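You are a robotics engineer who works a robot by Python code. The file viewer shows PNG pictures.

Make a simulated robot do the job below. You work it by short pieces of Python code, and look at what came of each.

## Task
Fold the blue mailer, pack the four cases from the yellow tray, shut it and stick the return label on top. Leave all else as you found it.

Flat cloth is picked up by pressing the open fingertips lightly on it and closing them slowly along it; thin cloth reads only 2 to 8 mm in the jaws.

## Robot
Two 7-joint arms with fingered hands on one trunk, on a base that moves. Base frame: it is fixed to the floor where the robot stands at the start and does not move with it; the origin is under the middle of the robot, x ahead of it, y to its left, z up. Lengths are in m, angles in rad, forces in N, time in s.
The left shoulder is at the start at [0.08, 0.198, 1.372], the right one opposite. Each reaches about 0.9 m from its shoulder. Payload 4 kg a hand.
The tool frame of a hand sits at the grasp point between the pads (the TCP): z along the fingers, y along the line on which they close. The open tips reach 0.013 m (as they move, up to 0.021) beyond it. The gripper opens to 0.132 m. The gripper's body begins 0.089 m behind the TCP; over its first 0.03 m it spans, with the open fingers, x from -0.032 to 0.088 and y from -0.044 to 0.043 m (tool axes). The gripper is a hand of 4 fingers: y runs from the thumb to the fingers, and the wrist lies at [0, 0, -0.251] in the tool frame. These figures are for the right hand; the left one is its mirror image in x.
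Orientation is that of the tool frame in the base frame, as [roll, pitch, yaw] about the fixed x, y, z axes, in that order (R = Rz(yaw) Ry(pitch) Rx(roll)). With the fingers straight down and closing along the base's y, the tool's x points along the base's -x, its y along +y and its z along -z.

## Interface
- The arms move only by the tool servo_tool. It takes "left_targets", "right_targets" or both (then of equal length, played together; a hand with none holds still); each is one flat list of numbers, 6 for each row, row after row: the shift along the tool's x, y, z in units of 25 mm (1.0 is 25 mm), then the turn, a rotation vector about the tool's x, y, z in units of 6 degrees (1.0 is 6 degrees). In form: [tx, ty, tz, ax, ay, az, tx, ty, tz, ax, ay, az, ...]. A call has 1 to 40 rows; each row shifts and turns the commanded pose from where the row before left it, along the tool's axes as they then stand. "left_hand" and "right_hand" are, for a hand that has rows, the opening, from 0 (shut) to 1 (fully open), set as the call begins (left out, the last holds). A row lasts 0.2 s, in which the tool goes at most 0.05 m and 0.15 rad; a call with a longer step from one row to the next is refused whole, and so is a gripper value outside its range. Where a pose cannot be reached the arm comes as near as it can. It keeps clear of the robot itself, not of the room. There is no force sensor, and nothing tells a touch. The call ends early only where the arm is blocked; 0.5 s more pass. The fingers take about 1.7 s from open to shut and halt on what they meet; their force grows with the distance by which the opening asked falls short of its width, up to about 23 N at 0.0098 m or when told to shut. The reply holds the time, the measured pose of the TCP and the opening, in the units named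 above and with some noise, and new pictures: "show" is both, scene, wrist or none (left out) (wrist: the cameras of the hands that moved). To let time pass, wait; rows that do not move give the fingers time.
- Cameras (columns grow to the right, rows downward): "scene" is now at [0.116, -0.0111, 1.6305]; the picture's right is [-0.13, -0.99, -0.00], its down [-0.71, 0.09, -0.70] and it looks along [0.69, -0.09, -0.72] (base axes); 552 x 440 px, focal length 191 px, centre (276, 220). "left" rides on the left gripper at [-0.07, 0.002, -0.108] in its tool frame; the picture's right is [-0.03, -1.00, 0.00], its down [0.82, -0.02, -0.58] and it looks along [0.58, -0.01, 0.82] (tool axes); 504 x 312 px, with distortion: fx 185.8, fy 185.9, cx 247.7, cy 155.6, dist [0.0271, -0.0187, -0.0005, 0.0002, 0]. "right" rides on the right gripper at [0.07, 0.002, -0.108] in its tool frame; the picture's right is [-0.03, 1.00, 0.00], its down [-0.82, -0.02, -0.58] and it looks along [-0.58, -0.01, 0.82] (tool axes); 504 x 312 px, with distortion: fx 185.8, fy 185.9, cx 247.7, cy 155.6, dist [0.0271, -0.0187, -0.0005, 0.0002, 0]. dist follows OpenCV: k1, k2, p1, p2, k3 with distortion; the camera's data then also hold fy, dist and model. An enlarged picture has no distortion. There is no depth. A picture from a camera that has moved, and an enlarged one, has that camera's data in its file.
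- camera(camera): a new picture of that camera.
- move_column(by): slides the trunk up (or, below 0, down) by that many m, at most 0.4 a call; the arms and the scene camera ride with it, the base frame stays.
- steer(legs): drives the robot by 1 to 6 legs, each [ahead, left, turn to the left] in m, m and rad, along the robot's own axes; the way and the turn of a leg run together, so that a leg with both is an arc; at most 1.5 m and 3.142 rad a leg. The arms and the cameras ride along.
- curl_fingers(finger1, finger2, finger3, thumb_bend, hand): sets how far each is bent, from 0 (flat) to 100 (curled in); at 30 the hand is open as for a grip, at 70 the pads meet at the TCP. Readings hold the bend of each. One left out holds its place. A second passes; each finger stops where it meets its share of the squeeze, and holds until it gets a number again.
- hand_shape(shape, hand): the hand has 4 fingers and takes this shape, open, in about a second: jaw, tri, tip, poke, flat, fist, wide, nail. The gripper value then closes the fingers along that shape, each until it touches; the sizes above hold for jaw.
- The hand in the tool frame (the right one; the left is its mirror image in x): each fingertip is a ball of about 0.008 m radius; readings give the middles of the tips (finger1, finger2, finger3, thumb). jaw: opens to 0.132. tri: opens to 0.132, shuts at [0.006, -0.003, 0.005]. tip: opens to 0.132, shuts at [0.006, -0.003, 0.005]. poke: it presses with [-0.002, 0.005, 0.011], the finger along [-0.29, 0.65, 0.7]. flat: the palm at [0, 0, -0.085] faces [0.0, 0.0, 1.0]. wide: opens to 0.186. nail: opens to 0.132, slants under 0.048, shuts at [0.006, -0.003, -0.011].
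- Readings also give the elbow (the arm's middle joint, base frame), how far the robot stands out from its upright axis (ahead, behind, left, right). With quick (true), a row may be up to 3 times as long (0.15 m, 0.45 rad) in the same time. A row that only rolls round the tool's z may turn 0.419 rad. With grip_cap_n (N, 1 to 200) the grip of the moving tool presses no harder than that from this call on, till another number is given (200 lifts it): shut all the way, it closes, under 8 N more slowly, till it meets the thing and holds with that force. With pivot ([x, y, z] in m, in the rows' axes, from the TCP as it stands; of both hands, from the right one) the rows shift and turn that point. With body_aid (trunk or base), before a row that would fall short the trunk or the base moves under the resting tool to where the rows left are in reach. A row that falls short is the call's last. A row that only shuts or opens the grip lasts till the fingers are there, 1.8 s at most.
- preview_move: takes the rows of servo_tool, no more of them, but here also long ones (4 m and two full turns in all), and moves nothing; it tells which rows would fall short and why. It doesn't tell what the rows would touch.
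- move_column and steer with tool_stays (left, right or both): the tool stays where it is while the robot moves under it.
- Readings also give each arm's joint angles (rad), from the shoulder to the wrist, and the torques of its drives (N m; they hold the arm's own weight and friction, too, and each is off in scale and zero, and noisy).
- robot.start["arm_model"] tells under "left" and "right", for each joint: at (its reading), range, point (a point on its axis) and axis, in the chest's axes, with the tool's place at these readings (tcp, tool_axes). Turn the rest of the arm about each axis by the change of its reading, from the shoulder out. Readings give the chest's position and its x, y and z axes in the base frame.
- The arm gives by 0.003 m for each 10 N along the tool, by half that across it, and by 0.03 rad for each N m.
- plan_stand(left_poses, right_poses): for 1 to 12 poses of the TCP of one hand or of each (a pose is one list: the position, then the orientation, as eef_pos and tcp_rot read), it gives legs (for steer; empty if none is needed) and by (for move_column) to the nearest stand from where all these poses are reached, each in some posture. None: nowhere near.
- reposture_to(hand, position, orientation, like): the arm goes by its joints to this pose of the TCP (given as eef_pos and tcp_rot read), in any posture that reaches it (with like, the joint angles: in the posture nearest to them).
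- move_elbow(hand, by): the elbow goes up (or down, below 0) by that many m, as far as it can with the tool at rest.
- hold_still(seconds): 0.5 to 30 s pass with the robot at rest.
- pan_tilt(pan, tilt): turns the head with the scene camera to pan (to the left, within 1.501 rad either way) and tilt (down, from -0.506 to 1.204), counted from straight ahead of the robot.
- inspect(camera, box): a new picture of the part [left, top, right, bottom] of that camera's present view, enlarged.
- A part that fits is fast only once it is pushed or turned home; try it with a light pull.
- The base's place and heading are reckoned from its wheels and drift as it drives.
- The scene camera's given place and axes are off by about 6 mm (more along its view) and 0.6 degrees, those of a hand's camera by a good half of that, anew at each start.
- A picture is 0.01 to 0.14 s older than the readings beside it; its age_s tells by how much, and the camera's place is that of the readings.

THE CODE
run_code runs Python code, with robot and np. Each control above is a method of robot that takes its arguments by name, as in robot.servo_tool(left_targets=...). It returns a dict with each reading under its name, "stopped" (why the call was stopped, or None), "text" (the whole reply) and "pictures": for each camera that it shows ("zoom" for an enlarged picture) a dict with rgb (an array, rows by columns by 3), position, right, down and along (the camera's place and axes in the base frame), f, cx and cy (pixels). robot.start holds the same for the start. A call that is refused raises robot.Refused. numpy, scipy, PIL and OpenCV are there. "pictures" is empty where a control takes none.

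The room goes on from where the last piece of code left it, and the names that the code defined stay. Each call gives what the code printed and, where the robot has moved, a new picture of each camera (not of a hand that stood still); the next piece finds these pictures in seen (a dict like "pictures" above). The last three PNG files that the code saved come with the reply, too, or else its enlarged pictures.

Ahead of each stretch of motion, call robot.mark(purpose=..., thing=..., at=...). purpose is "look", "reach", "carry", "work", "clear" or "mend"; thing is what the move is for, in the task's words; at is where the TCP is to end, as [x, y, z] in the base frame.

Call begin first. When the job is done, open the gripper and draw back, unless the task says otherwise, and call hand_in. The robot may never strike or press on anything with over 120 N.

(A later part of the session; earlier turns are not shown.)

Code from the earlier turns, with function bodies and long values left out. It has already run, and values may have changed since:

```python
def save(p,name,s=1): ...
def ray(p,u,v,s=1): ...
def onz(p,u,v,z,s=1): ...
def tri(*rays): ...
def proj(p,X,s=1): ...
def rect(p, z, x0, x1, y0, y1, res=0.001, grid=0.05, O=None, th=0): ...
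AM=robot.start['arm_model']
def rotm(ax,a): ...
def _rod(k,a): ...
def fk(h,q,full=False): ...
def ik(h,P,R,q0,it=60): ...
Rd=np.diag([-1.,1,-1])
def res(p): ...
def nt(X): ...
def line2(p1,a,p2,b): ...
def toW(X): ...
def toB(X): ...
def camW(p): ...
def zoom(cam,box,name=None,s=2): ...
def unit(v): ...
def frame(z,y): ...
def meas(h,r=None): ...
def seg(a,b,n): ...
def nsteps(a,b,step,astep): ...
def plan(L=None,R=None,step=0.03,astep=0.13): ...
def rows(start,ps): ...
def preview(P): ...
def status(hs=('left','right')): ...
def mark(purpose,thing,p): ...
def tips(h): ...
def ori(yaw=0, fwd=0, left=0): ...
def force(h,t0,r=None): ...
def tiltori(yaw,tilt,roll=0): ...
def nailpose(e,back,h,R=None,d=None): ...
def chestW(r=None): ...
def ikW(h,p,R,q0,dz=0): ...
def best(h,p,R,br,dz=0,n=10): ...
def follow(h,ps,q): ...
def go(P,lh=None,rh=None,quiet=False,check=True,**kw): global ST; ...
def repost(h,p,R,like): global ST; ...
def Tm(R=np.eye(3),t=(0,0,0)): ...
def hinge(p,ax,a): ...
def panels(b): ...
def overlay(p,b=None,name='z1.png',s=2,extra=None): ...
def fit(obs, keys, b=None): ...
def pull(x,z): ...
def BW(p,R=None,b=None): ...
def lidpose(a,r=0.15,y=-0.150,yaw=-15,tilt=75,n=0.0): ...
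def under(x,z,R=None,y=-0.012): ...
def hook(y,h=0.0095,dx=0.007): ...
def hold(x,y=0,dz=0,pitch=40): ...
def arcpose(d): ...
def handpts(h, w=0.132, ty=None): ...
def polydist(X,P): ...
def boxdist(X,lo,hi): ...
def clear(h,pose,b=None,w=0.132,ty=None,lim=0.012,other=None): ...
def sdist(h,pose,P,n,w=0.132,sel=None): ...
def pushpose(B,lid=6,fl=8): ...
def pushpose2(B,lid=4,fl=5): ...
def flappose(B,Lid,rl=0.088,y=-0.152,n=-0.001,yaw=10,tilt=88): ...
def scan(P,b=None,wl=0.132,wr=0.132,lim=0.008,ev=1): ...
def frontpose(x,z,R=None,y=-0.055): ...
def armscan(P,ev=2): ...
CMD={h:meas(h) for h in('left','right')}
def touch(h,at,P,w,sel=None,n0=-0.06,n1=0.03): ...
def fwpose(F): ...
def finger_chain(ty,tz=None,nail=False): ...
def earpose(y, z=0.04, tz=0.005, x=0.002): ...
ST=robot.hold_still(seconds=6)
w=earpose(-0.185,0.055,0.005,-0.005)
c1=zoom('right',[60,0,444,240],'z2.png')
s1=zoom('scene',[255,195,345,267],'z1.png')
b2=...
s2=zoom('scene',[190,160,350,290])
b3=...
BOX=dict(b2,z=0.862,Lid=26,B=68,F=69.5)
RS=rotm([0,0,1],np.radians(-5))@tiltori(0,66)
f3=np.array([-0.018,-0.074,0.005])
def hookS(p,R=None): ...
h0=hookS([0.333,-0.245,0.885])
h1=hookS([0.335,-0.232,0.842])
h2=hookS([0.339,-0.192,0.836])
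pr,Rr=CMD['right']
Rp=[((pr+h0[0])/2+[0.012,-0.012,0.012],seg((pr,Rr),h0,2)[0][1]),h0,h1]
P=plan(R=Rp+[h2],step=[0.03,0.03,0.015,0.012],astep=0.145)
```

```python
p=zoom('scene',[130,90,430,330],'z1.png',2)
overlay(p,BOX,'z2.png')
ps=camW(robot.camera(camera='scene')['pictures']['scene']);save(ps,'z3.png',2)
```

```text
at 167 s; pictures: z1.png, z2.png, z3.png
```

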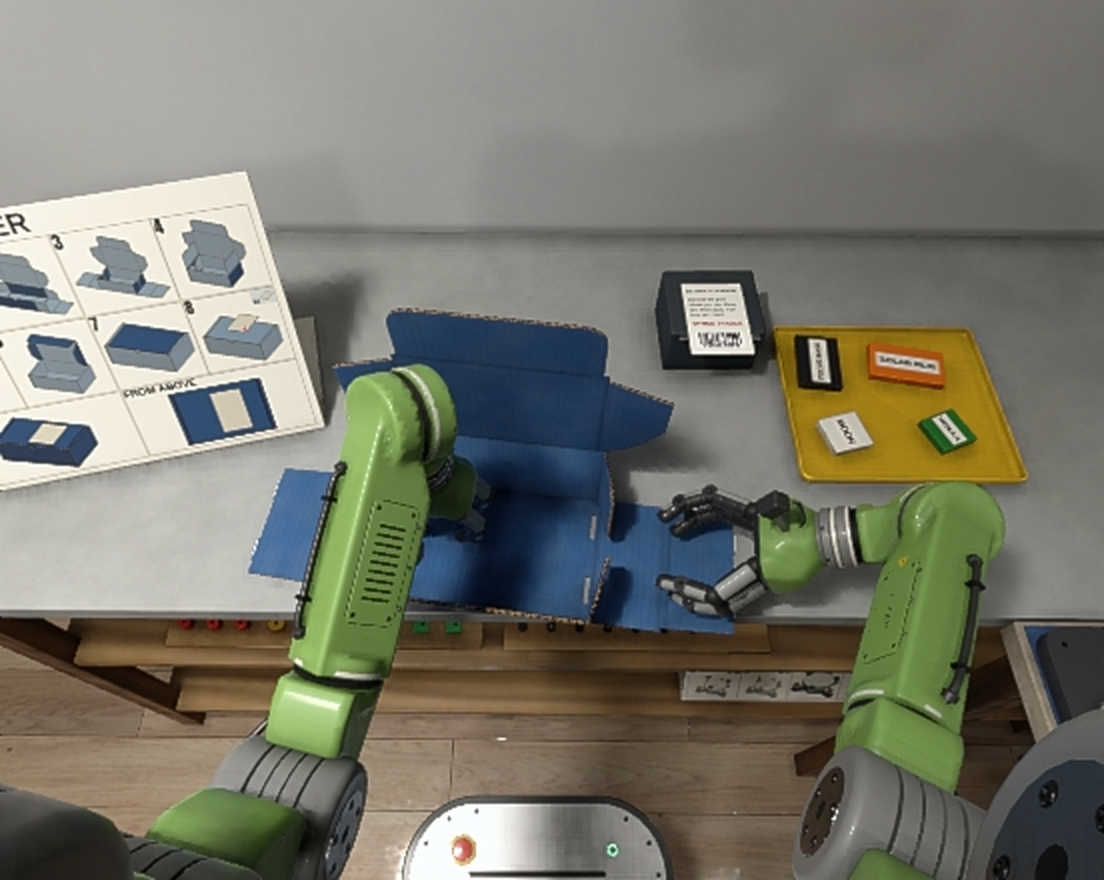

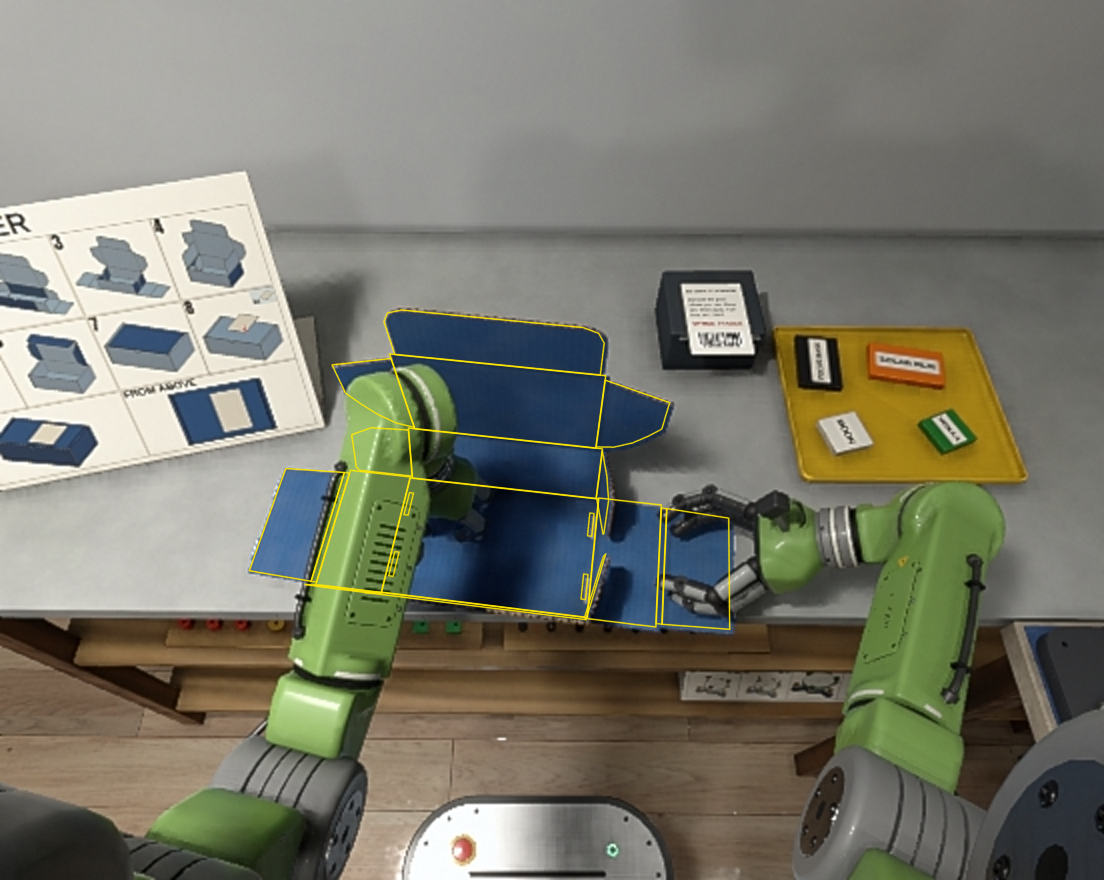

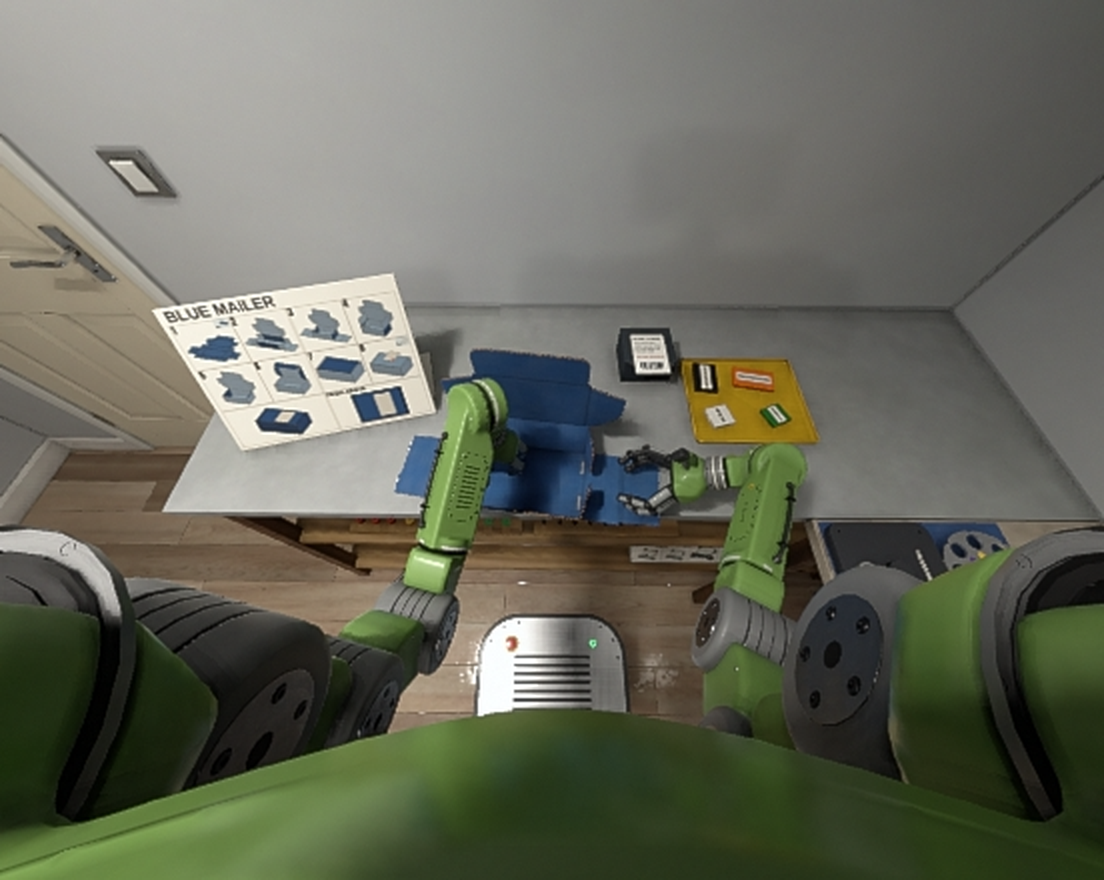

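```python
def oriS(az,tilt,roll,h='right'):
    # right: points to +y (az turns it toward +x), roll 0 = camera up, roll 90 = camera toward robot ; left: mirror
    R=rotm([0,0,1],-np.radians(az))@tiltori(-90,0)
    R=rotm([0,0,1],-np.radians(az))@rotm([1,0,0],np.radians(tilt))@rotm([0,0,1],np.radians(-90+roll))@Rd
    if h=='left': R=np.diag([1,-1,1.])@R@np.diag([-1,1,1.])
    return R
print(np.round(oriS(7.44,60,0)-CMD['right'][1],3), BOX)
print(np.round(AM['right']['range'],2).tolist(),chestW())
def tipoff(w,nm,h='right'):
    t=w/2+0.008;m=1 if h=='right' else -1
    x,s={'f1':(0.018,1),'f2':(-0.018,1),'f3':(-0.018,-1),'th':(0.018,-1)}[nm]
    return np.array([m*x,s*t,np.interp(t,[0.074,0.101],[0.005,-0.013])])
q0=np.array(ST['right_joint angles']);res=[]
for w in (0.132,0.186):
  for az in(-10,0,10,20,30):
    for tilt in(50,60,70,80):
        for roll in(10,20,30,45):
            R=oriS(az,tilt,roll);ok=True;cl={}
            for tp in([0.337,-0.235,0.846],[0.339,-0.190,0.846]):
                pose=(np.array(tp)-R@tipoff(w,'f3'),R)
                c=clear('right',pose,w=w,lim=0.003)
                if c: ok=False;cl=c
            if not ok: continue
            q,e=follow('right',seg(CMD['right'],pose,6),q0)
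            pts=fk('right',q,True)[2]+chestW()
            print(w,az,tilt,roll,pose[0].round(3),'e',round(e,4),q.round(2),'j3',pts[2].round(2),'j4',pts[3].round(2))
```

```text
[[ 0.002 -0.001  0.004]
 [-0.    -0.004 -0.   ]
 [-0.    -0.     0.   ]] {'x': np.float64(0.4360759155672178), 'y': np.float64(0.05357264860547261), 'yaw': np.float64(-7.437939857564263), 'pitch': 0, 'z': 0.862, 'F': 69.5, 'B': 68, 'Lid': 26, 'Tk': 0, 'eFR': np.float64(78.84163984355897), 'eFL': 0, 'eBR': np.float64(80.44060105674677), 'eBL': 0, 'fR': np.float64(3.303870939004506), 'fL': 0, 'oR': 0, 'oL': 0, 'sR': 0, 'sL': 0, 'iR': 0, 'iL': 0}
[[-1.87, 1.87], [-1.15, 2.16], [-0.45, 1.66], [0.03, 2.57], [-2.86, 2.86], [-2.86, 2.86], [-3.0, 3.0]] [0.     0.0021 1.3671]
at 167 s; pictures: none, as the robot has not moved
```

```python
out=[]
for w in (0.132,0.186):
  for az in(-20,-10,0,10,20,30,45):
    for tilt in(50,60,70,80):
        for roll in(10,20,30,45,60,75):
            R=oriS(az,tilt,roll)
            best_=None
            for x in(0.338,0.334):
              for z in(0.848,0.842,0.836):
                for y in (-0.198,-0.19):
                    pose=(np.array([x,y,z])-R@tipoff(w,'f3'),R)
                    c=clear('right',pose,w=w,lim=0.01);m=min([v[1] for v in c.values()]+[10])
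                    if best_ is None or m>best_[0]: best_=(m,(x,y,z),c,pose)
            if best_[0]>=1:
                q,e=follow('right',seg(CMD['right'],best_[3],5),q0);pts=fk('right',q,True)[2]+chestW()
                if e<1e-3: print(w,az,tilt,roll,best_[:3],q.round(2),'j3',pts[2].round(2))
```

```text
70 30 (5, (0.334, -0.198, 0.842), {'iR': ('f32', 5), 'table': ('f3tip', 9)}) [ 0.86 -0.58  0.99  0.92  1.95 -2.25 -0.07] j3 [ 0.02 -0.12  1.23]
0.132 30 70 45 (9, (0.334, -0.198, 0.836), {'iR': ('f32', 9), 'table': ('f3tip', 9)}) [ 0.87 -0.64  0.97  1.02  1.97 -2.27 -0.29] j3 [ 0.01 -0.12  1.23]
0.132 30 70 60 (9, (0.334, -0.198, 0.836), {'iR': ('f32', 9), 'table': ('f3tip', 9)}) [ 0.88 -0.71  0.96  1.13  2.   -2.31 -0.51] j3 [ 0.01 -0.11  1.24]
0.132 30 70 75 (8, (0.334, -0.198, 0.836), {'iR': ('f32', 8), 'table': ('f3tip', 9)}) [ 0.9  -0.76  0.93  1.22  2.02 -2.36 -0.74] j3 [ 0.01 -0.1   1.25]
0.132 30 80 20 (2, (0.334, -0.198, 0.848), {'iR': ('f32', 2), 'table': ('box', 2)}) [ 0.92 -0.43  0.93  0.68  2.13 -2.37  0.06] j3 [ 0.04 -0.14  1.21]
0.132 30 80 30 (7, (0.334, -0.198, 0.842), {'iR': ('f32', 7), 'table': ('box', 9)}) [ 0.93 -0.47  0.92  0.74  2.15 -2.39 -0.08] j3 [ 0.03 -0.13  1.22]
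0.132 30 80 45 (9, (0.334, -0.198, 0.836), {'table': ('f3tip', 9)}) [ 0.94 -0.53  0.92  0.84  2.18 -2.43 -0.29] j3 [ 0.03 -0.13  1.22]
0.132 30 80 60 (9, (0.334, -0.198, 0.836), {'table': ('f3tip', 9)}) [ 0.96 -0.61  0.93  0.94  2.22 -2.49 -0.48] j3 [ 0.02 -0.12  1.23]
0.132 30 80 75 (9, (0.334, -0.198, 0.836), {'table': ('f3tip', 9)}) [ 0.99 -0.67  0.91  1.02  2.27 -2.55 -0.69] j3 [ 0.02 -0.11  1.24]
0.132 45 50 45 (2, (0.334, -0.198, 0.836), {'iR': ('th2', 2), 'table': ('f3tip', 9)}) [ 0.68 -0.9   0.99  1.44  1.42 -1.76 -0.2 ] j3 [-0.02 -0.11  1.26]
0.132 45 50 60 (2, (0.334, -0.198, 0.836), {'iR': ('f31', 2), 'table': ('f3tip', 9)}) [ 0.64 -0.94  0.94  1.54  1.4  -1.74 -0.44] j3 [-0.03 -0.11  1.27]
0.132 45 50 75 (2, (0.334, -0.198, 0.836), {'iR': ('f31', 2), 'table': ('f3tip', 9)}) [ 0.62 -0.97  0.88  1.64  1.39 -1.72 -0.69] j3 [-0.03 -0.11  1.27]
0.132 45 60 45 (4, (0.334, -0.19, 0.836), {'iR': ('thtip', 4), 'table': ('f3tip', 9)}) [ 0.81 -0.89  0.97  1.36  1.63 -1.85 -0.33] j3 [-0.01 -0.1   1.26]
0.132 45 60 60 (6, (0.334, -0.198, 0.836), {'iR': ('f31', 6), 'table': ('f3tip', 9)}) [ 0.82 -0.92  0.93  1.45  1.64 -1.87 -0.56] j3 [-0.01 -0.1   1.26]
0.132 45 60 75 (6, (0.334, -0.198, 0.836), {'iR': ('f31', 6), 'table': ('f3tip', 9)}) [ 0.82 -0.95  0.87  1.54  1.64 -1.87 -0.82] j3 [-0.02 -0.1   1.27]
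0.132 45 70 10 (1, (0.334, -0.198, 0.848), {'iR': ('f32', 1), 'table': ('f2tip', 4)}) [ 0.99 -0.7   1.01  0.96  1.85 -2.03  0.15] j3 [ 0.02 -0.1   1.24]
0.132 45 70 20 (3, (0.338, -0.198, 0.842), {'iR': ('thtip', 3), 'table': ('f3tip', 5)}) [ 0.97 -0.72  0.98  1.02  1.85 -2.01 -0.01] j3 [ 0.02 -0.1   1.24]
0.132 45 70 30 (3, (0.334, -0.198, 0.842), {'iR': ('thtip', 3), 'table': ('f3tip', 9)}) [ 0.97 -0.77  0.98  1.1   1.86 -2.03 -0.15] j3 [ 0.01 -0.1   1.25]
0.132 45 70 45 (6, (0.334, -0.19, 0.836), {'iR': ('thtip', 6), 'table': ('f3tip', 9)}) [ 0.94 -0.83  0.94  1.22  1.86 -2.   -0.4 ] j3 [ 0.01 -0.09  1.25]
0.132 45 70 60 (9, (0.334, -0.198, 0.836), {'iR': ('f32', 10), 'table': ('f3tip', 9)}) [ 0.97 -0.86  0.91  1.31  1.88 -2.05 -0.62] j3 [ 0.01 -0.09  1.26]
0.132 45 70 75 (9, (0.334, -0.198, 0.836), {'iR': ('f32', 9), 'table': ('f3tip', 9)}) [ 0.98 -0.91  0.86  1.4   1.88 -2.07 -0.88] j3 [ 0.01 -0.09  1.26]
0.132 45 80 10 (3, (0.334, -0.198, 0.848), {'iR': ('f32', 3), 'table': ('f2tip', 5)}) [ 1.05 -0.59  0.94  0.79  2.05 -2.15  0.1 ] j3 [ 0.03 -0.11  1.23]
0.132 45 80 20 (6, (0.334, -0.198, 0.842), {'iR': ('thtip', 6), 'table': ('f3tip', 9)}) [ 1.05 -0.62  0.93  0.86  2.06 -2.16 -0.05] j3 [ 0.03 -0.11  1.23]
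0.132 45 80 30 (6, (0.334, -0.198, 0.842), {'iR': ('thtip', 6), 'table': ('f3tip', 9)}) [ 1.05 -0.67  0.93  0.93  2.07 -2.18 -0.18] j3 [ 0.03 -0.1   1.24]
0.132 45 80 45 (9, (0.334, -0.19, 0.836), {'iR': ('thtip', 9), 'table': ('f3tip', 9)}) [ 1.04 -0.74  0.9   1.06  2.08 -2.18 -0.42] j3 [ 0.02 -0.1   1.24]
0.132 45 80 60 (9, (0.334, -0.198, 0.836), {'table': ('f3tip', 9)}) [ 1.08 -0.78  0.89  1.14  2.1  -2.24 -0.63] j3 [ 0.02 -0.09  1.25]
0.132 45 80 75 (9, (0.334, -0.198, 0.836), {'table': ('f3tip', 9)}) [ 1.1  -0.83  0.85  1.23  2.12 -2.28 -0.87] j3 [ 0.02 -0.08  1.25]
0.186 0 80 75 (1, (0.334, -0.198, 0.836), {'iR': ('f31', 3), 'table': ('f31', 1)}) [ 0.69 -0.42  1.43  0.06  2.33 -2.86 -0.71] j3 [ 0.03 -0.15  1.21]
0.186 10 80 75 (3, (0.334, -0.198, 0.836), {'iR': ('f31', 3), 'table': ('f31', 5)}) [ 0.77 -0.56  1.15  0.67  2.48 -2.86 -0.47] j3 [ 0.01 -0.13  1.22]
0.186 20 70 60 (1, (0.338, -0.198, 0.836), {'iR': ('f31', 1), 'table': ('f31', 1)}) [ 0.71 -0.6   0.98  1.05  2.04 -2.36 -0.43] j3 [ 0.01 -0.13  1.23]
0.186 20 80 45 (1, (0.334, -0.198, 0.842), {'iR': ('f32', 2), 'table': ('f31', 1)}) [ 0.77 -0.42  0.95  0.76  2.23 -2.48 -0.19] j3 [ 0.03 -0.15  1.21]
0.186 20 80 60 (5, (0.334, -0.198, 0.836), {'iR': ('f31', 5), 'table': ('f31', 5)}) [ 0.8  -0.52  0.96  0.87  2.29 -2.54 -0.39] j3 [ 0.02 -0.13  1.22]
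0.186 20 80 75 (3, (0.338, -0.198, 0.836), {'iR': ('f31', 3), 'table': ('f3tip', 5)}) [ 0.83 -0.61  0.97  0.97  2.34 -2.61 -0.58] j3 [ 0.01 -0.12  1.23]
0.186 30 70 30 (2, (0.334, -0.198, 0.842), {'iR': ('f32', 2), 'table': ('f31', 3)}) [ 0.77 -0.53  0.96  0.92  1.91 -2.14 -0.07] j3 [ 0.02 -0.14  1.22]
0.186 30 70 45 (4, (0.334, -0.198, 0.836), {'iR': ('f31', 4), 'table': ('f31', 5)}) [ 0.77 -0.61  0.96  1.04  1.93 -2.16 -0.28] j3 [ 0.01 -0.13  1.23]
0.186 30 70 60 (1, (0.338, -0.198, 0.836), {'iR': ('f31', 1), 'table': ('f31', 5)}) [ 0.76 -0.69  0.96  1.17  1.95 -2.17 -0.5 ] j3 [ 0.   -0.12  1.24]
0.186 30 80 30 (3, (0.334, -0.198, 0.842), {'iR': ('f32', 5), 'table': ('f31', 3)}) [ 0.84 -0.43  0.9   0.76  2.12 -2.27 -0.1 ] j3 [ 0.03 -0.14  1.21]
0.186 30 80 45 (6, (0.334, -0.198, 0.836), {'iR': ('f31', 7), 'table': ('f31', 6)}) [ 0.85 -0.53  0.92  0.88  2.15 -2.31 -0.29] j3 [ 0.02 -0.13  1.22]
0.186 30 80 60 (5, (0.338, -0.198, 0.836), {'iR': ('f31', 5), 'table': ('f3tip', 5)}) [ 0.86 -0.62  0.93  1.01  2.18 -2.34 -0.49] j3 [ 0.02 -0.12  1.23]
0.186 30 80 75 (4, (0.334, -0.198, 0.836), {'iR': ('f31', 4), 'table': ('f3tip', 9)}) [ 0.9  -0.72  0.93  1.12  2.22 -2.42 -0.7 ] j3 [ 0.01 -0.11  1.24]
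0.186 45 60 10 (2, (0.338, -0.198, 0.842), {'iR': ('thtip', 2), 'table': ('f2tip', 4)}) [ 0.81 -0.65  1.    1.02  1.62 -1.8   0.2 ] j3 [ 0.01 -0.12  1.23]
0.186 45 70 10 (4, (0.334, -0.198, 0.842), {'iR': ('thtip', 4), 'table': ('box', 4)}) [ 0.91 -0.58  0.95  0.9   1.82 -1.92  0.12] j3 [ 0.02 -0.12  1.23]
0.186 45 70 20 (3, (0.338, -0.198, 0.842), {'iR': ('thtip', 3), 'table': ('f3tip', 5)}) [ 0.88 -0.63  0.96  0.99  1.82 -1.91 -0.01] j3 [ 0.02 -0.12  1.23]
0.186 45 70 30 (2, (0.334, -0.198, 0.842), {'iR': ('f32', 2), 'table': ('f3tip', 9)}) [ 0.87 -0.7   0.97  1.08  1.83 -1.92 -0.14] j3 [ 0.01 -0.11  1.24]
0.186 45 70 45 (4, (0.334, -0.198, 0.836), {'iR': ('f31', 4), 'table': ('f3tip', 9)}) [ 0.85 -0.77  0.95  1.21  1.83 -1.91 -0.36] j3 [ 0.   -0.11  1.25]
0.186 45 70 60 (2, (0.334, -0.198, 0.836), {'iR': ('f31', 2), 'table': ('f3tip', 9)}) [ 0.84 -0.85  0.92  1.34  1.83 -1.91 -0.6 ] j3 [-0.01 -0.1   1.26]
0.186 45 70 75 (1, (0.334, -0.198, 0.836), {'iR': ('f31', 1), 'table': ('f3tip', 9)}) [ 0.84 -0.92  0.87  1.46  1.83 -1.91 -0.86] j3 [-0.01 -0.1   1.27]
0.186 45 80 10 (2, (0.334, -0.198, 0.848), {'iR': ('f32', 2), 'table': ('box', 2)}) [ 0.96 -0.5   0.89  0.76  2.02 -2.04  0.07] j3 [ 0.03 -0.13  1.22]
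0.186 45 80 20 (5, (0.334, -0.198, 0.842), {'iR': ('thtip', 6), 'table': ('box', 5)}) [ 0.96 -0.55  0.9   0.84  2.03 -2.05 -0.06] j3 [ 0.03 -0.12  1.22]
0.186 45 80 30 (5, (0.334, -0.198, 0.842), {'iR': ('f32', 5), 'table': ('f3tip', 9)}) [ 0.96 -0.62  0.92  0.94  2.04 -2.06 -0.18] j3 [ 0.02 -0.12  1.23]
0.186 45 80 45 (8, (0.334, -0.198, 0.836), {'iR': ('f32', 8), 'table': ('f3tip', 9)}) [ 0.96 -0.7   0.91  1.07  2.05 -2.07 -0.4 ] j3 [ 0.02 -0.11  1.24]
0.186 45 80 60 (6, (0.334, -0.198, 0.836), {'iR': ('f31', 6), 'table': ('f3tip', 9)}) [ 0.97 -0.79  0.9   1.2   2.07 -2.1  -0.62] j3 [ 0.01 -0.1   1.25]
0.186 45 80 75 (5, (0.334, -0.198, 0.836), {'iR': ('f31', 5), 'table': ('f3tip', 9)}) [ 0.98 -0.86  0.87  1.31  2.08 -2.12 -0.87] j3 [ 0.01 -0.09  1.26]
at 167 s; pictures: none, as the robot has not moved
```

```python
print([np.round(p,3).tolist() for p in fk('right',np.array(ST['right_joint angles']),True)[2]+chestW()])
def solve(h,p,R,off,br=-1,n=8):
    rng=np.random.default_rng(1);lo,hi=np.array(AM[h]['range']).T;out=[]
    for k in range(n):
        q0=np.array([rng.uniform(-0.8,0.8),rng.uniform(-0.6,1.0),rng.uniform(0,1.4),rng.uniform(0.3,2.2),1.57+br*rng.uniform(0,1),br*rng.uniform(1,2.5),rng.uniform(-2,2)])
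        q,e=ikW(h,np.array(p)-off,R,q0)
        if e<1e-3 and q[5]*br>0 and q[4]>-1.5:
            pts=fk(h,q,True)[2]+chestW();out.append((float(min(np.min(q-lo),np.min(hi-q))),q,pts[2]))
    return max(out,key=lambda t:t[0]) if out else None
Rh=oriS(12,66,75);ph=np.array([0.337,-0.195,0.838])-Rh@tipoff(0.132,'f3')
poses={'hook':(ph,Rh),'up':BW([0,-0.14,0.11],oriS(0,75,90)),'over':BW([0,-0.125,0.10],oriS(0,30,90)),'strad':BW([0,-0.112,0.035],oriS(0,0,90))}
for off in([0,0,0],[0,0,-0.08],[-0.1,0,0],[-0.1,0,-0.08],[-0.1,0,-0.15],[-0.15,0,-0.1],[-0.1,0.05,-0.1]):
    print(off)
    for k,(p,R) in poses.items():
        s=solve('right',p,R,np.array(off))
        print('   ',k,None if s is None else (round(s[0],2),s[1].round(2).tolist(),s[2].round(2).tolist()))
```

```text
[[0.078, -0.195, 1.467], [0.078, -0.195, 1.367], [0.005, -0.154, 1.222], [0.119, -0.217, 1.109], [0.199, -0.262, 1.06], [0.378, -0.361, 1.031], [0.386, -0.301, 0.996]]
[0, 0, 0]
    hook (0.35, [0.74, -0.73, 1.28, 0.79, 2.0, -2.51, -0.77], [-0.0, -0.12, 1.24])
    up (0.53, [0.4, -0.39, 0.74, 1.24, 2.17, -2.33, -0.76], [0.02, -0.17, 1.21])
    over (0.5, [-0.0, -0.52, 1.03, 1.46, 1.42, -2.36, -0.37], [-0.0, -0.2, 1.22])
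    strad (0.45, [-0.38, -0.33, 0.92, 1.3, 0.92, -2.41, -0.14], [0.03, -0.22, 1.21])
[0, 0, -0.08]
    hook (0.05, [0.74, -0.95, 1.6, 0.81, 2.18, -2.67, -0.52], [-0.02, -0.1, 1.27])
    up (0.45, [0.4, -0.49, 0.95, 1.33, 2.29, -2.42, -0.5], [0.01, -0.16, 1.22])
    over (0.24, [-0.0, -0.6, 1.34, 1.38, 1.65, -2.62, -0.09], [-0.02, -0.2, 1.23])
    strad (0.21, [-0.38, -0.52, 1.45, 1.02, 1.02, -2.54, -0.04], [0.0, -0.23, 1.22])
[-0.1, 0, 0]
    hook (0.57, [0.56, -0.34, 1.09, 0.62, 1.89, -2.25, -0.84], [0.03, -0.17, 1.21])
    up (0.7, [0.31, -0.0, 0.6, 0.95, 2.05, -2.16, -0.89], [0.08, -0.2, 1.2])
    over (0.58, [-0.0, -0.11, 0.89, 1.14, 1.37, -2.28, -0.45], [0.06, -0.2, 1.2])
    strad (0.65, [-0.3, -0.02, 1.01, 0.73, 0.74, -2.14, -0.4], [0.08, -0.2, 1.2])
[-0.1, 0, -0.08]
    hook (0.35, [0.56, -0.36, 0.97, 1.07, 2.16, -2.51, -0.35], [0.03, -0.16, 1.21])
    up (0.62, [0.31, -0.09, 0.8, 1.05, 2.15, -2.25, -0.63], [0.06, -0.19, 1.2])
    over (0.38, [-0.0, -0.18, 1.28, 0.93, 1.49, -2.44, -0.29], [0.05, -0.2, 1.2])
    strad (0.41, [-0.3, -0.02, 1.16, 0.77, 0.95, -2.46, -0.19], [0.08, -0.2, 1.2])
[-0.1, 0, -0.15]
    hook (0.22, [0.56, -0.44, 1.2, 1.06, 2.32, -2.64, -0.11], [0.02, -0.16, 1.22])
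    up (0.56, [0.31, -0.12, 0.97, 1.08, 2.22, -2.3, -0.43], [0.06, -0.19, 1.2])
    over (0.14, [-0.0, -0.11, 1.39, 0.88, 1.75, -2.72, 0.03], [0.06, -0.2, 1.2])
    strad (0.21, [-0.3, -0.0, 1.4, 0.6, 1.11, -2.65, -0.03], [0.08, -0.2, 1.2])
[-0.15, 0, -0.1]
    hook (0.44, [0.5, -0.18, 0.93, 0.96, 2.1, -2.42, -0.37], [0.05, -0.18, 1.2])
    up (0.67, [0.28, 0.12, 0.73, 0.9, 2.11, -2.19, -0.66], [0.1, -0.2, 1.2])
    over (0.46, [-0.0, 0.07, 1.19, 0.74, 1.46, -2.41, -0.32], [0.09, -0.2, 1.2])
    strad (0.47, [-0.27, 0.22, 1.12, 0.51, 0.87, -2.34, -0.3], [0.11, -0.19, 1.2])
[-0.1, 0.05, -0.1]
    hook (0.19, [0.66, -0.39, 1.47, 0.44, 2.13, -2.57, -0.52], [0.03, -0.16, 1.21])
    up (0.43, [0.42, -0.05, 0.88, 0.94, 2.29, -2.43, -0.51], [0.07, -0.19, 1.2])
    over (0.28, [0.12, -0.18, 1.37, 0.85, 1.63, -2.59, -0.26], [0.05, -0.19, 1.2])
    strad (0.33, [-0.2, -0.09, 1.27, 0.76, 1.01, -2.53, -0.23], [0.06, -0.2, 1.2])
at 167 s; pictures: none, as the robot has not moved
```

```python
q=np.array(ST['left_joint angles'])
for d in(0.03,0.06,0.09,0.12):
    q,e=ikW('left',CMD['left'][0]+[d,0,0],CMD['left'][1],q);print(d,q.round(2),round(e,4))
q=np.array(ST['right_joint angles'])
for d in(0.03,0.06,0.09,0.12):
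    q,e=ikW('right',CMD['right'][0]+[d,0,0],CMD['right'][1],q);print(d,q.round(2),round(e,4))
print(ST['text'])
import inspect as _ins
```

```text
0.03 [-0.22  0.04  0.25  1.63  2.34  2.23  0.84] 0.0
0.06 [-0.2   0.14  0.22  1.53  2.37  2.19  0.85] 0.0
0.09 [-0.19  0.24  0.19  1.43  2.4   2.13  0.87] 0.0
0.12 [-0.18  0.36  0.15  1.31  2.44  2.06  0.9 ] 0.0
0.03 [ 0.46 -0.4   1.1   0.73  1.79 -2.24  0.51] 0.0
0.06 [ 0.43 -0.26  1.03  0.66  1.77 -2.19  0.49] 0.0
0.09 [ 0.4  -0.12  0.94  0.59  1.74 -2.14  0.46] 0.0
0.12 [ 0.37  0.03  0.84  0.52  1.72 -2.08  0.43] 0.0
time: 167.0
left_eef_pos: [0.7354, 0.0357, 0.8802]
left_tcp_rot: [3.141, -0.141, -0.001]
left_grip_width: 0.0268
left_shape: jaw
left_bend: [62.0, 62.0, 62.0, 62.0]
left_fingertips: [[-0.0181, 0.0216, 0.0049], [0.0181, 0.0211, 0.0051], [0.0176, -0.021, 0.0046], [-0.0185, -0.0208, 0.0053]]
left_joint angles: [-0.239, -0.061, 0.291, 1.738, 2.285, 2.311, 0.803]
left_joint torques: [-0.97, 1.66, 1.66, 0.45, 0.3, 0.13, 0.16]
left_elbow: [0.4054, 0.0594, 1.0438]
right_eef_pos: [0.7173, -0.225, 0.9035]
right_tcp_rot: [3.138, -1.049, 1.609]
right_grip_width: 0.0595
right_shape: wide
right_bend: [52.0, 52.0, 52.0, 52.0]
right_fingertips: [[0.0178, 0.0382, 0.0049], [-0.0177, 0.0384, 0.005], [-0.0174, -0.0375, 0.0037], [0.018, -0.039, 0.0046]]
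right_joint angles: [0.506, -0.524, 1.166, 0.789, 1.824, -2.304, 0.518]
right_joint torques: [-0.77, 9.32, 8.54, 5.58, 0.7, 0.54, -0.08]
right_elbow: [0.4464, -0.3376, 1.1076]
right joints allow a turn about the tool's z of: [2.793, -3.84]
trunk travel left (down, up): [-0.778, 0.062]
robot x, y, heading: [0.2944, -0.1447, 0.157]
stands out: [0.496, 0.275, 0.279, 0.417]
chest position: [0.2941, -0.1426, 1.3671]
chest axes: [[0.988, 0.1547, 0.0004], [-0.1547, 0.988, 0.0007], [-0.0003, -0.0007, 1.0]]
head pan, tilt: [-0.002, 1.051]
at 167 s; pictures: none, as the robot has not moved
```

```python
mark('reach','right side wall of the blue mailer',[0.37,-0.21,0.90])
ST=robot.steer(legs=[[-0.09,0,0]],tool_stays='both')
print(ST['stopped']);print(ST['text'][:300]);print(ST['robot x, y, heading'],chestW());status()
p=zoom('scene',[170,110,430,318],'z1.png',2);overlay(p,BOX,'z2.png')
pr=camW(robot.camera(camera='right')['pictures']['right']);overlay(pr,BOX,'z3.png')
```

```text
None
time: 169.6
left_eef_pos: [0.7361, 0.0346, 0.8809]
left_tcp_rot: [3.14, -0.137, -0.002]
left_grip_width: 0.0265
left_shape: jaw
left_bend: [62.0, 62.0, 62.0, 62.0]
left_fingertips: [[-0.0181, 0.0216, 0.0049], [0.0181, 0.0211, 0.0051], [0.0176, -0.021, 0.0046], [-0.0185, -0.0214, 0.0046]]
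left_joint 
[0.2075, -0.1547, 0.149] [-0.0897  0.0034  1.3664]
left pos [0.4643 0.108  0.8809] err mm [ 2.7 -2.8 10.4] rot err deg [-0.1  0.2 -0.3] w 0.0265 q [-0.192, 0.237, 0.215, 1.435, 2.372, 2.183, 0.838] tau [-1.62, 7.03, 4.78, 2.09, 0.41, -0.79, 0.23]
right pos [ 0.4075 -0.1461  0.9043] err mm [ 1.3 -3.   0.4] rot err deg [ 0.1 -0.2  0.1] w 0.0595 q [0.401, -0.122, 0.955, 0.581, 1.751, -2.149, 0.464] tau [0.1, 13.78, 8.99, 6.13, 0.6, 0.53, -0.13]
at 170 s; pictures: scene, z1.png, z2.png, z3.png
```

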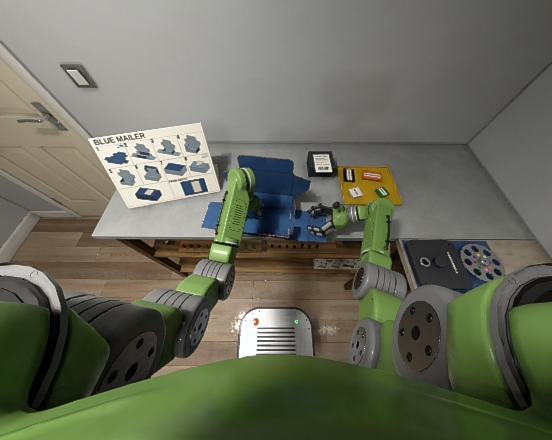

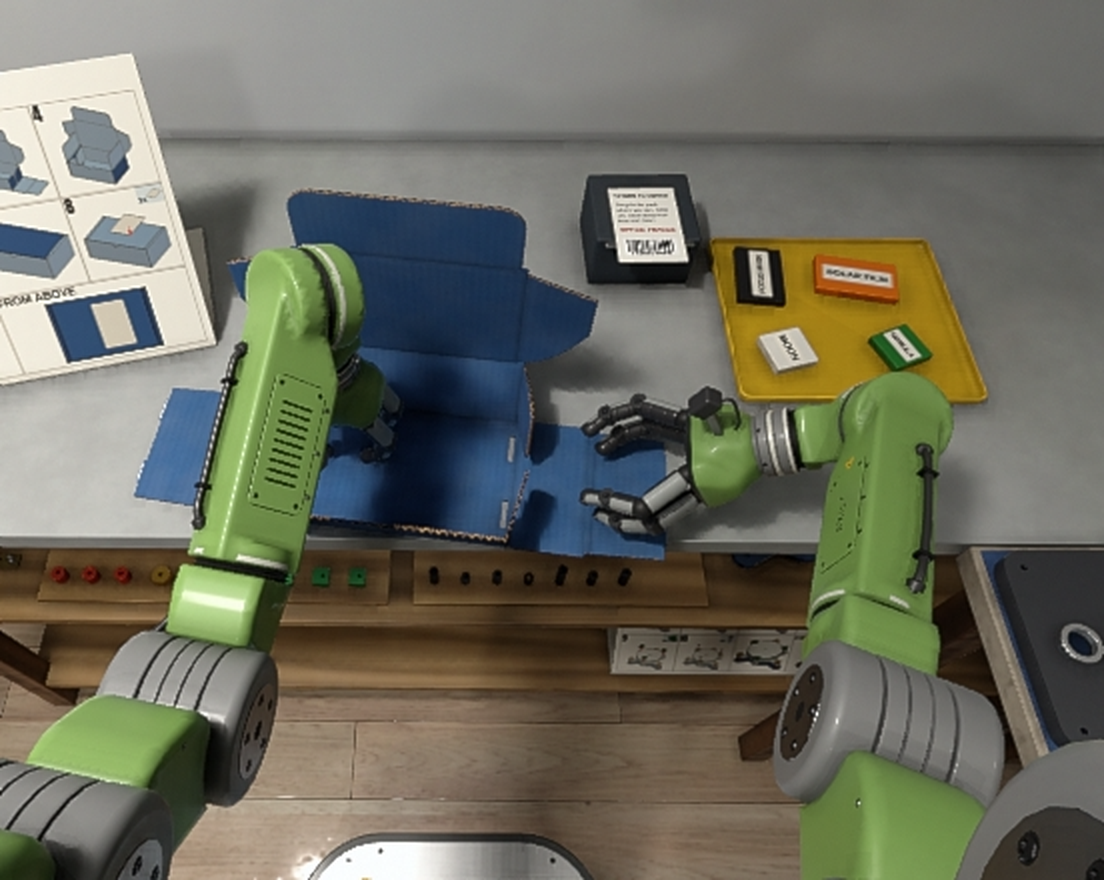

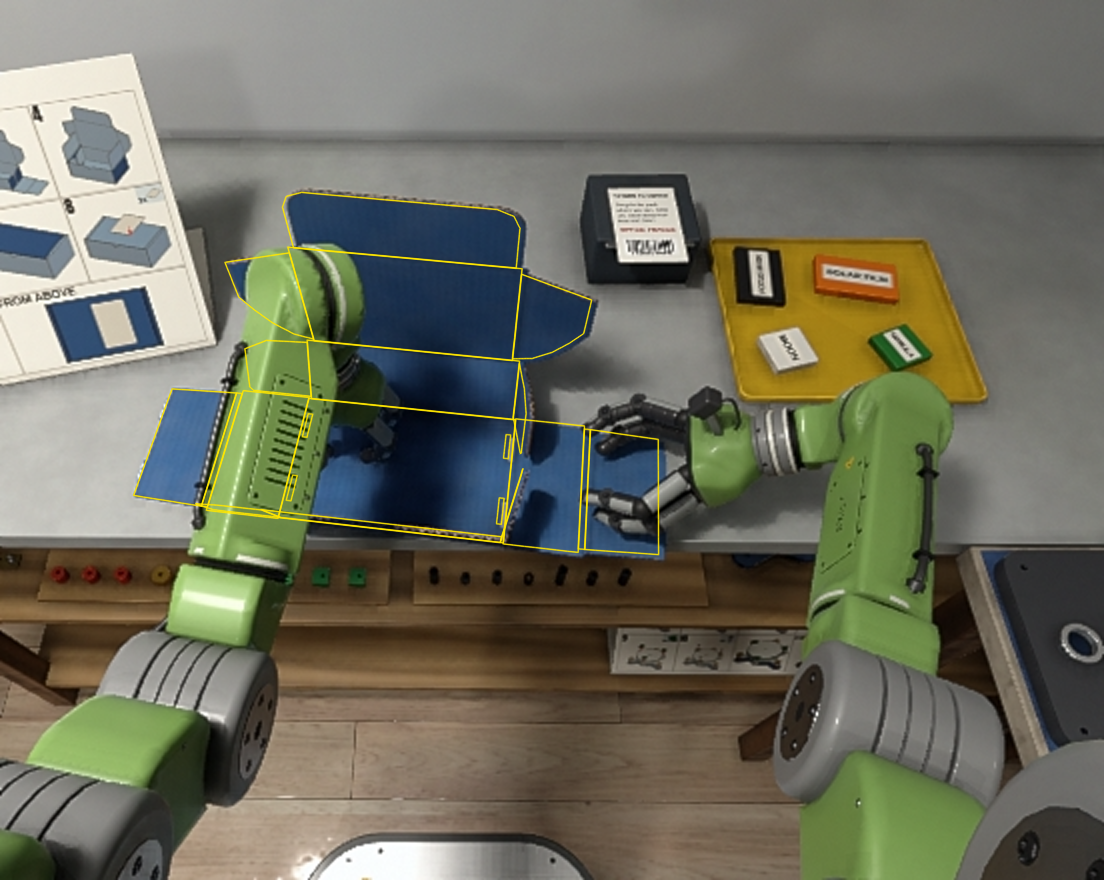

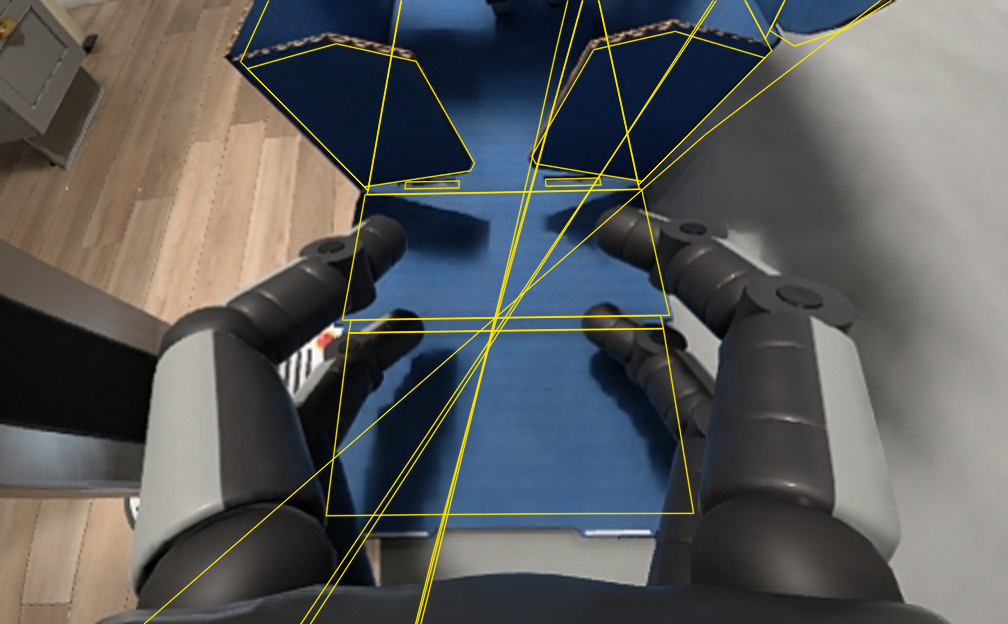

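```python
r=robot.preview_move(left_targets=[0,0,40,0,0,0]);print(r['text'][:700])
a=zoom('right',[150,70,350,194],'z1.png',2)
b_=zoom('right',[150,200,370,312],'z2.png',2)
pl=camW(robot.camera(camera='left')['pictures']['left']);overlay(pl,BOX,'z3.png')
```

```text
left hand would fall short: row 1 (row 1: joint 5 at its end (1 is at the shoulder); short by 0.8 m and 0.0 rad; no clear posture reaches the last pose from here; with body_aid the robot looks for a place from which the rows are in reach)
left fingertips at the last pose, as now bent (base frame): [[0.854, 0.01, -0.119], [0.89, 0.011, -0.115], [0.89, 0.053, -0.115], [0.854, 0.053, -0.12]]
at 170 s; pictures: scene, z1.png, z2.png, z3.png
```

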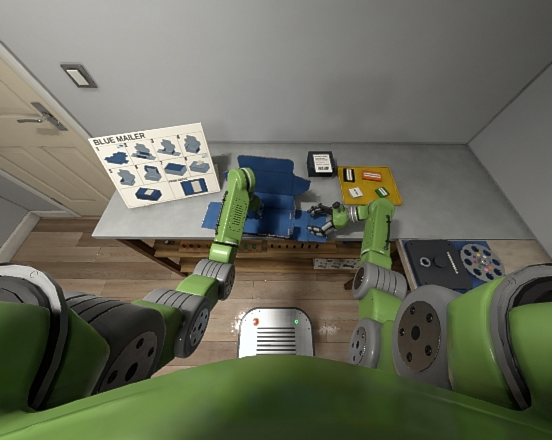

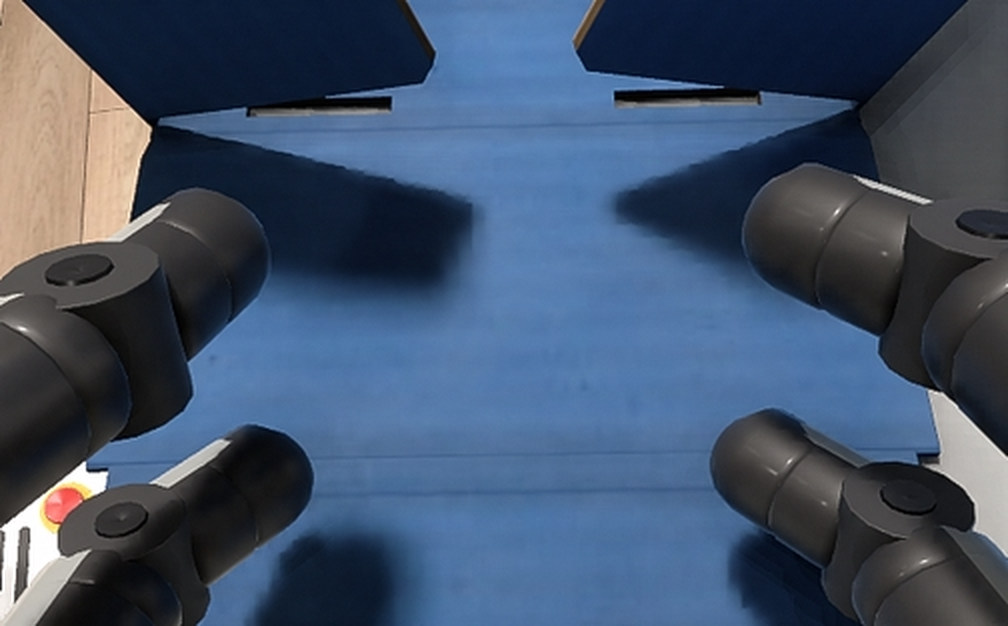

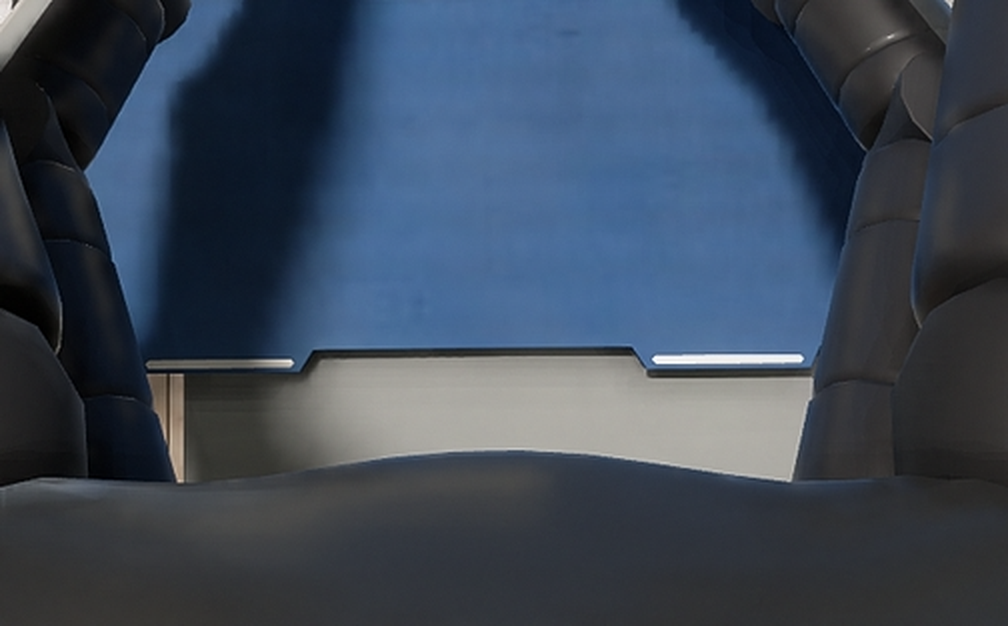

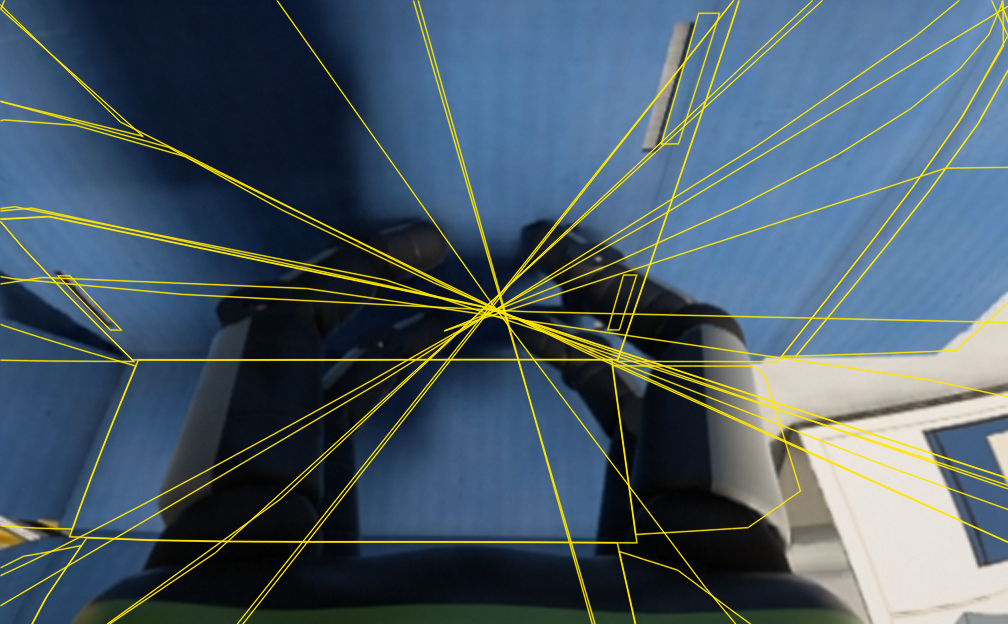

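```python
import re,json
def cmdpos(h):
    t=robot.preview_move(**{h+'_targets':[0,0,0,0,0,0]})['text']
    T=np.array(json.loads(re.search(r'\(base frame\): (\[\[.*?\]\])',t).group(1)));R=meas(h)[1]
    return toW(T).mean(0)-R@np.array(ST[h+'_fingertips']).mean(0)
for h in('left','right'): print(h,cmdpos(h).round(4),CMD[h][0].round(4),meas(h)[0].round(4))
obs=[(a,'slotR-1',2,247,117),(a,'slotR-1',3,391,111),(a,'slotR1',3,614,107),(a,'slotR1',2,761,104),(a,'oR',1,87,470),(a,'oR',2,939,453)]
B2=fit(obs,['x','y','yaw'])
for uv in[(313,349),(636,346),(303,373),(647,370),(184,400),(184,470)]:
    d=ray(b_,*np.array(uv)/2) if False else None
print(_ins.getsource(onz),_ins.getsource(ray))
```

```text
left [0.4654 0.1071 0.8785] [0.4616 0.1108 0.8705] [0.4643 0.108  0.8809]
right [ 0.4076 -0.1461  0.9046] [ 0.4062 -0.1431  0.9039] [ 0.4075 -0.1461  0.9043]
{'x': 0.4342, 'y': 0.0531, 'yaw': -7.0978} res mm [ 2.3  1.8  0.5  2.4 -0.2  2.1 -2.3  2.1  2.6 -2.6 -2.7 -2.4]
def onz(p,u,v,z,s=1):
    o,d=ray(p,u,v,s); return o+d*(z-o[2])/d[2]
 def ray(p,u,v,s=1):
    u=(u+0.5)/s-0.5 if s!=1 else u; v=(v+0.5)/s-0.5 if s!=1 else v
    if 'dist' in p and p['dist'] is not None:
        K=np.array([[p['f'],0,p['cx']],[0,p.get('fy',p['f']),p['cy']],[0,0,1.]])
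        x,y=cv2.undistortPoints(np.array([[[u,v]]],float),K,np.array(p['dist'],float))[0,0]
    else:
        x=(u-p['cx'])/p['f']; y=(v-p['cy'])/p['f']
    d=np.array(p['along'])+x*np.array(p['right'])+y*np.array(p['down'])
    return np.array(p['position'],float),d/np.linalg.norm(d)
at 170 s; pictures: scene
```

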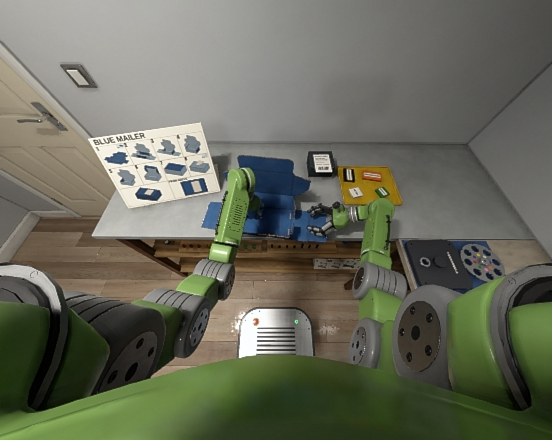

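```python
def WB(P,b=None):
    b=b or BOX;return (np.array(P)-[b['x'],b['y'],b['z']])@rotm([0,0,1],np.radians(b['yaw']))
for nm,p_,uvs in(('slots',a,[(247,108),(391,97),(247,117),(391,111),(614,91),(760,89),(614,107),(761,104)]),('crease',a,[(152,124),(858,106),(400,127),(620,122),(400,458),(620,455),(400,492),(620,490),(87,470),(939,453),(107,470),(917,456)]),('edge',b_,[(313,349),(636,346),(303,373),(647,370),(813,369)])):
    print(nm,[WB(onz(p_,u,v,0.862,2),B2)[:2].round(4).tolist() for u,v in uvs])
print('table edge',onz(b_,184,400,0.86,2),onz(b_,184,470,0.86,2))
print(a['position'])
```

```text
slots [[-0.0566, -0.1069], [-0.0248, -0.1048], [-0.0563, -0.1096], [-0.0246, -0.1088], [0.0247, -0.1046], [0.0568, -0.105], [0.0243, -0.1092], [0.0565, -0.1094]]
crease [[-0.0772, -0.1109], [0.0774, -0.1106], [-0.0225, -0.1135], [0.0254, -0.1135], [-0.0203, -0.192], [0.0198, -0.1923], [-0.0201, -0.1987], [0.0194, -0.1991], [-0.0776, -0.1932], [0.0774, -0.1931], [-0.0739, -0.1933], [0.0734, -0.1937]]
edge [[-0.026, -0.2742], [0.0256, -0.2744], [-0.0274, -0.2775], [0.027, -0.2777], [0.053, -0.2778]]
table edge [ 0.3533 -0.2202  0.86  ] [ 0.3532 -0.2295  0.86  ]
[ 0.4009 -0.2051  1.0195]
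at 170 s; pictures: none, as the robot has not moved
```

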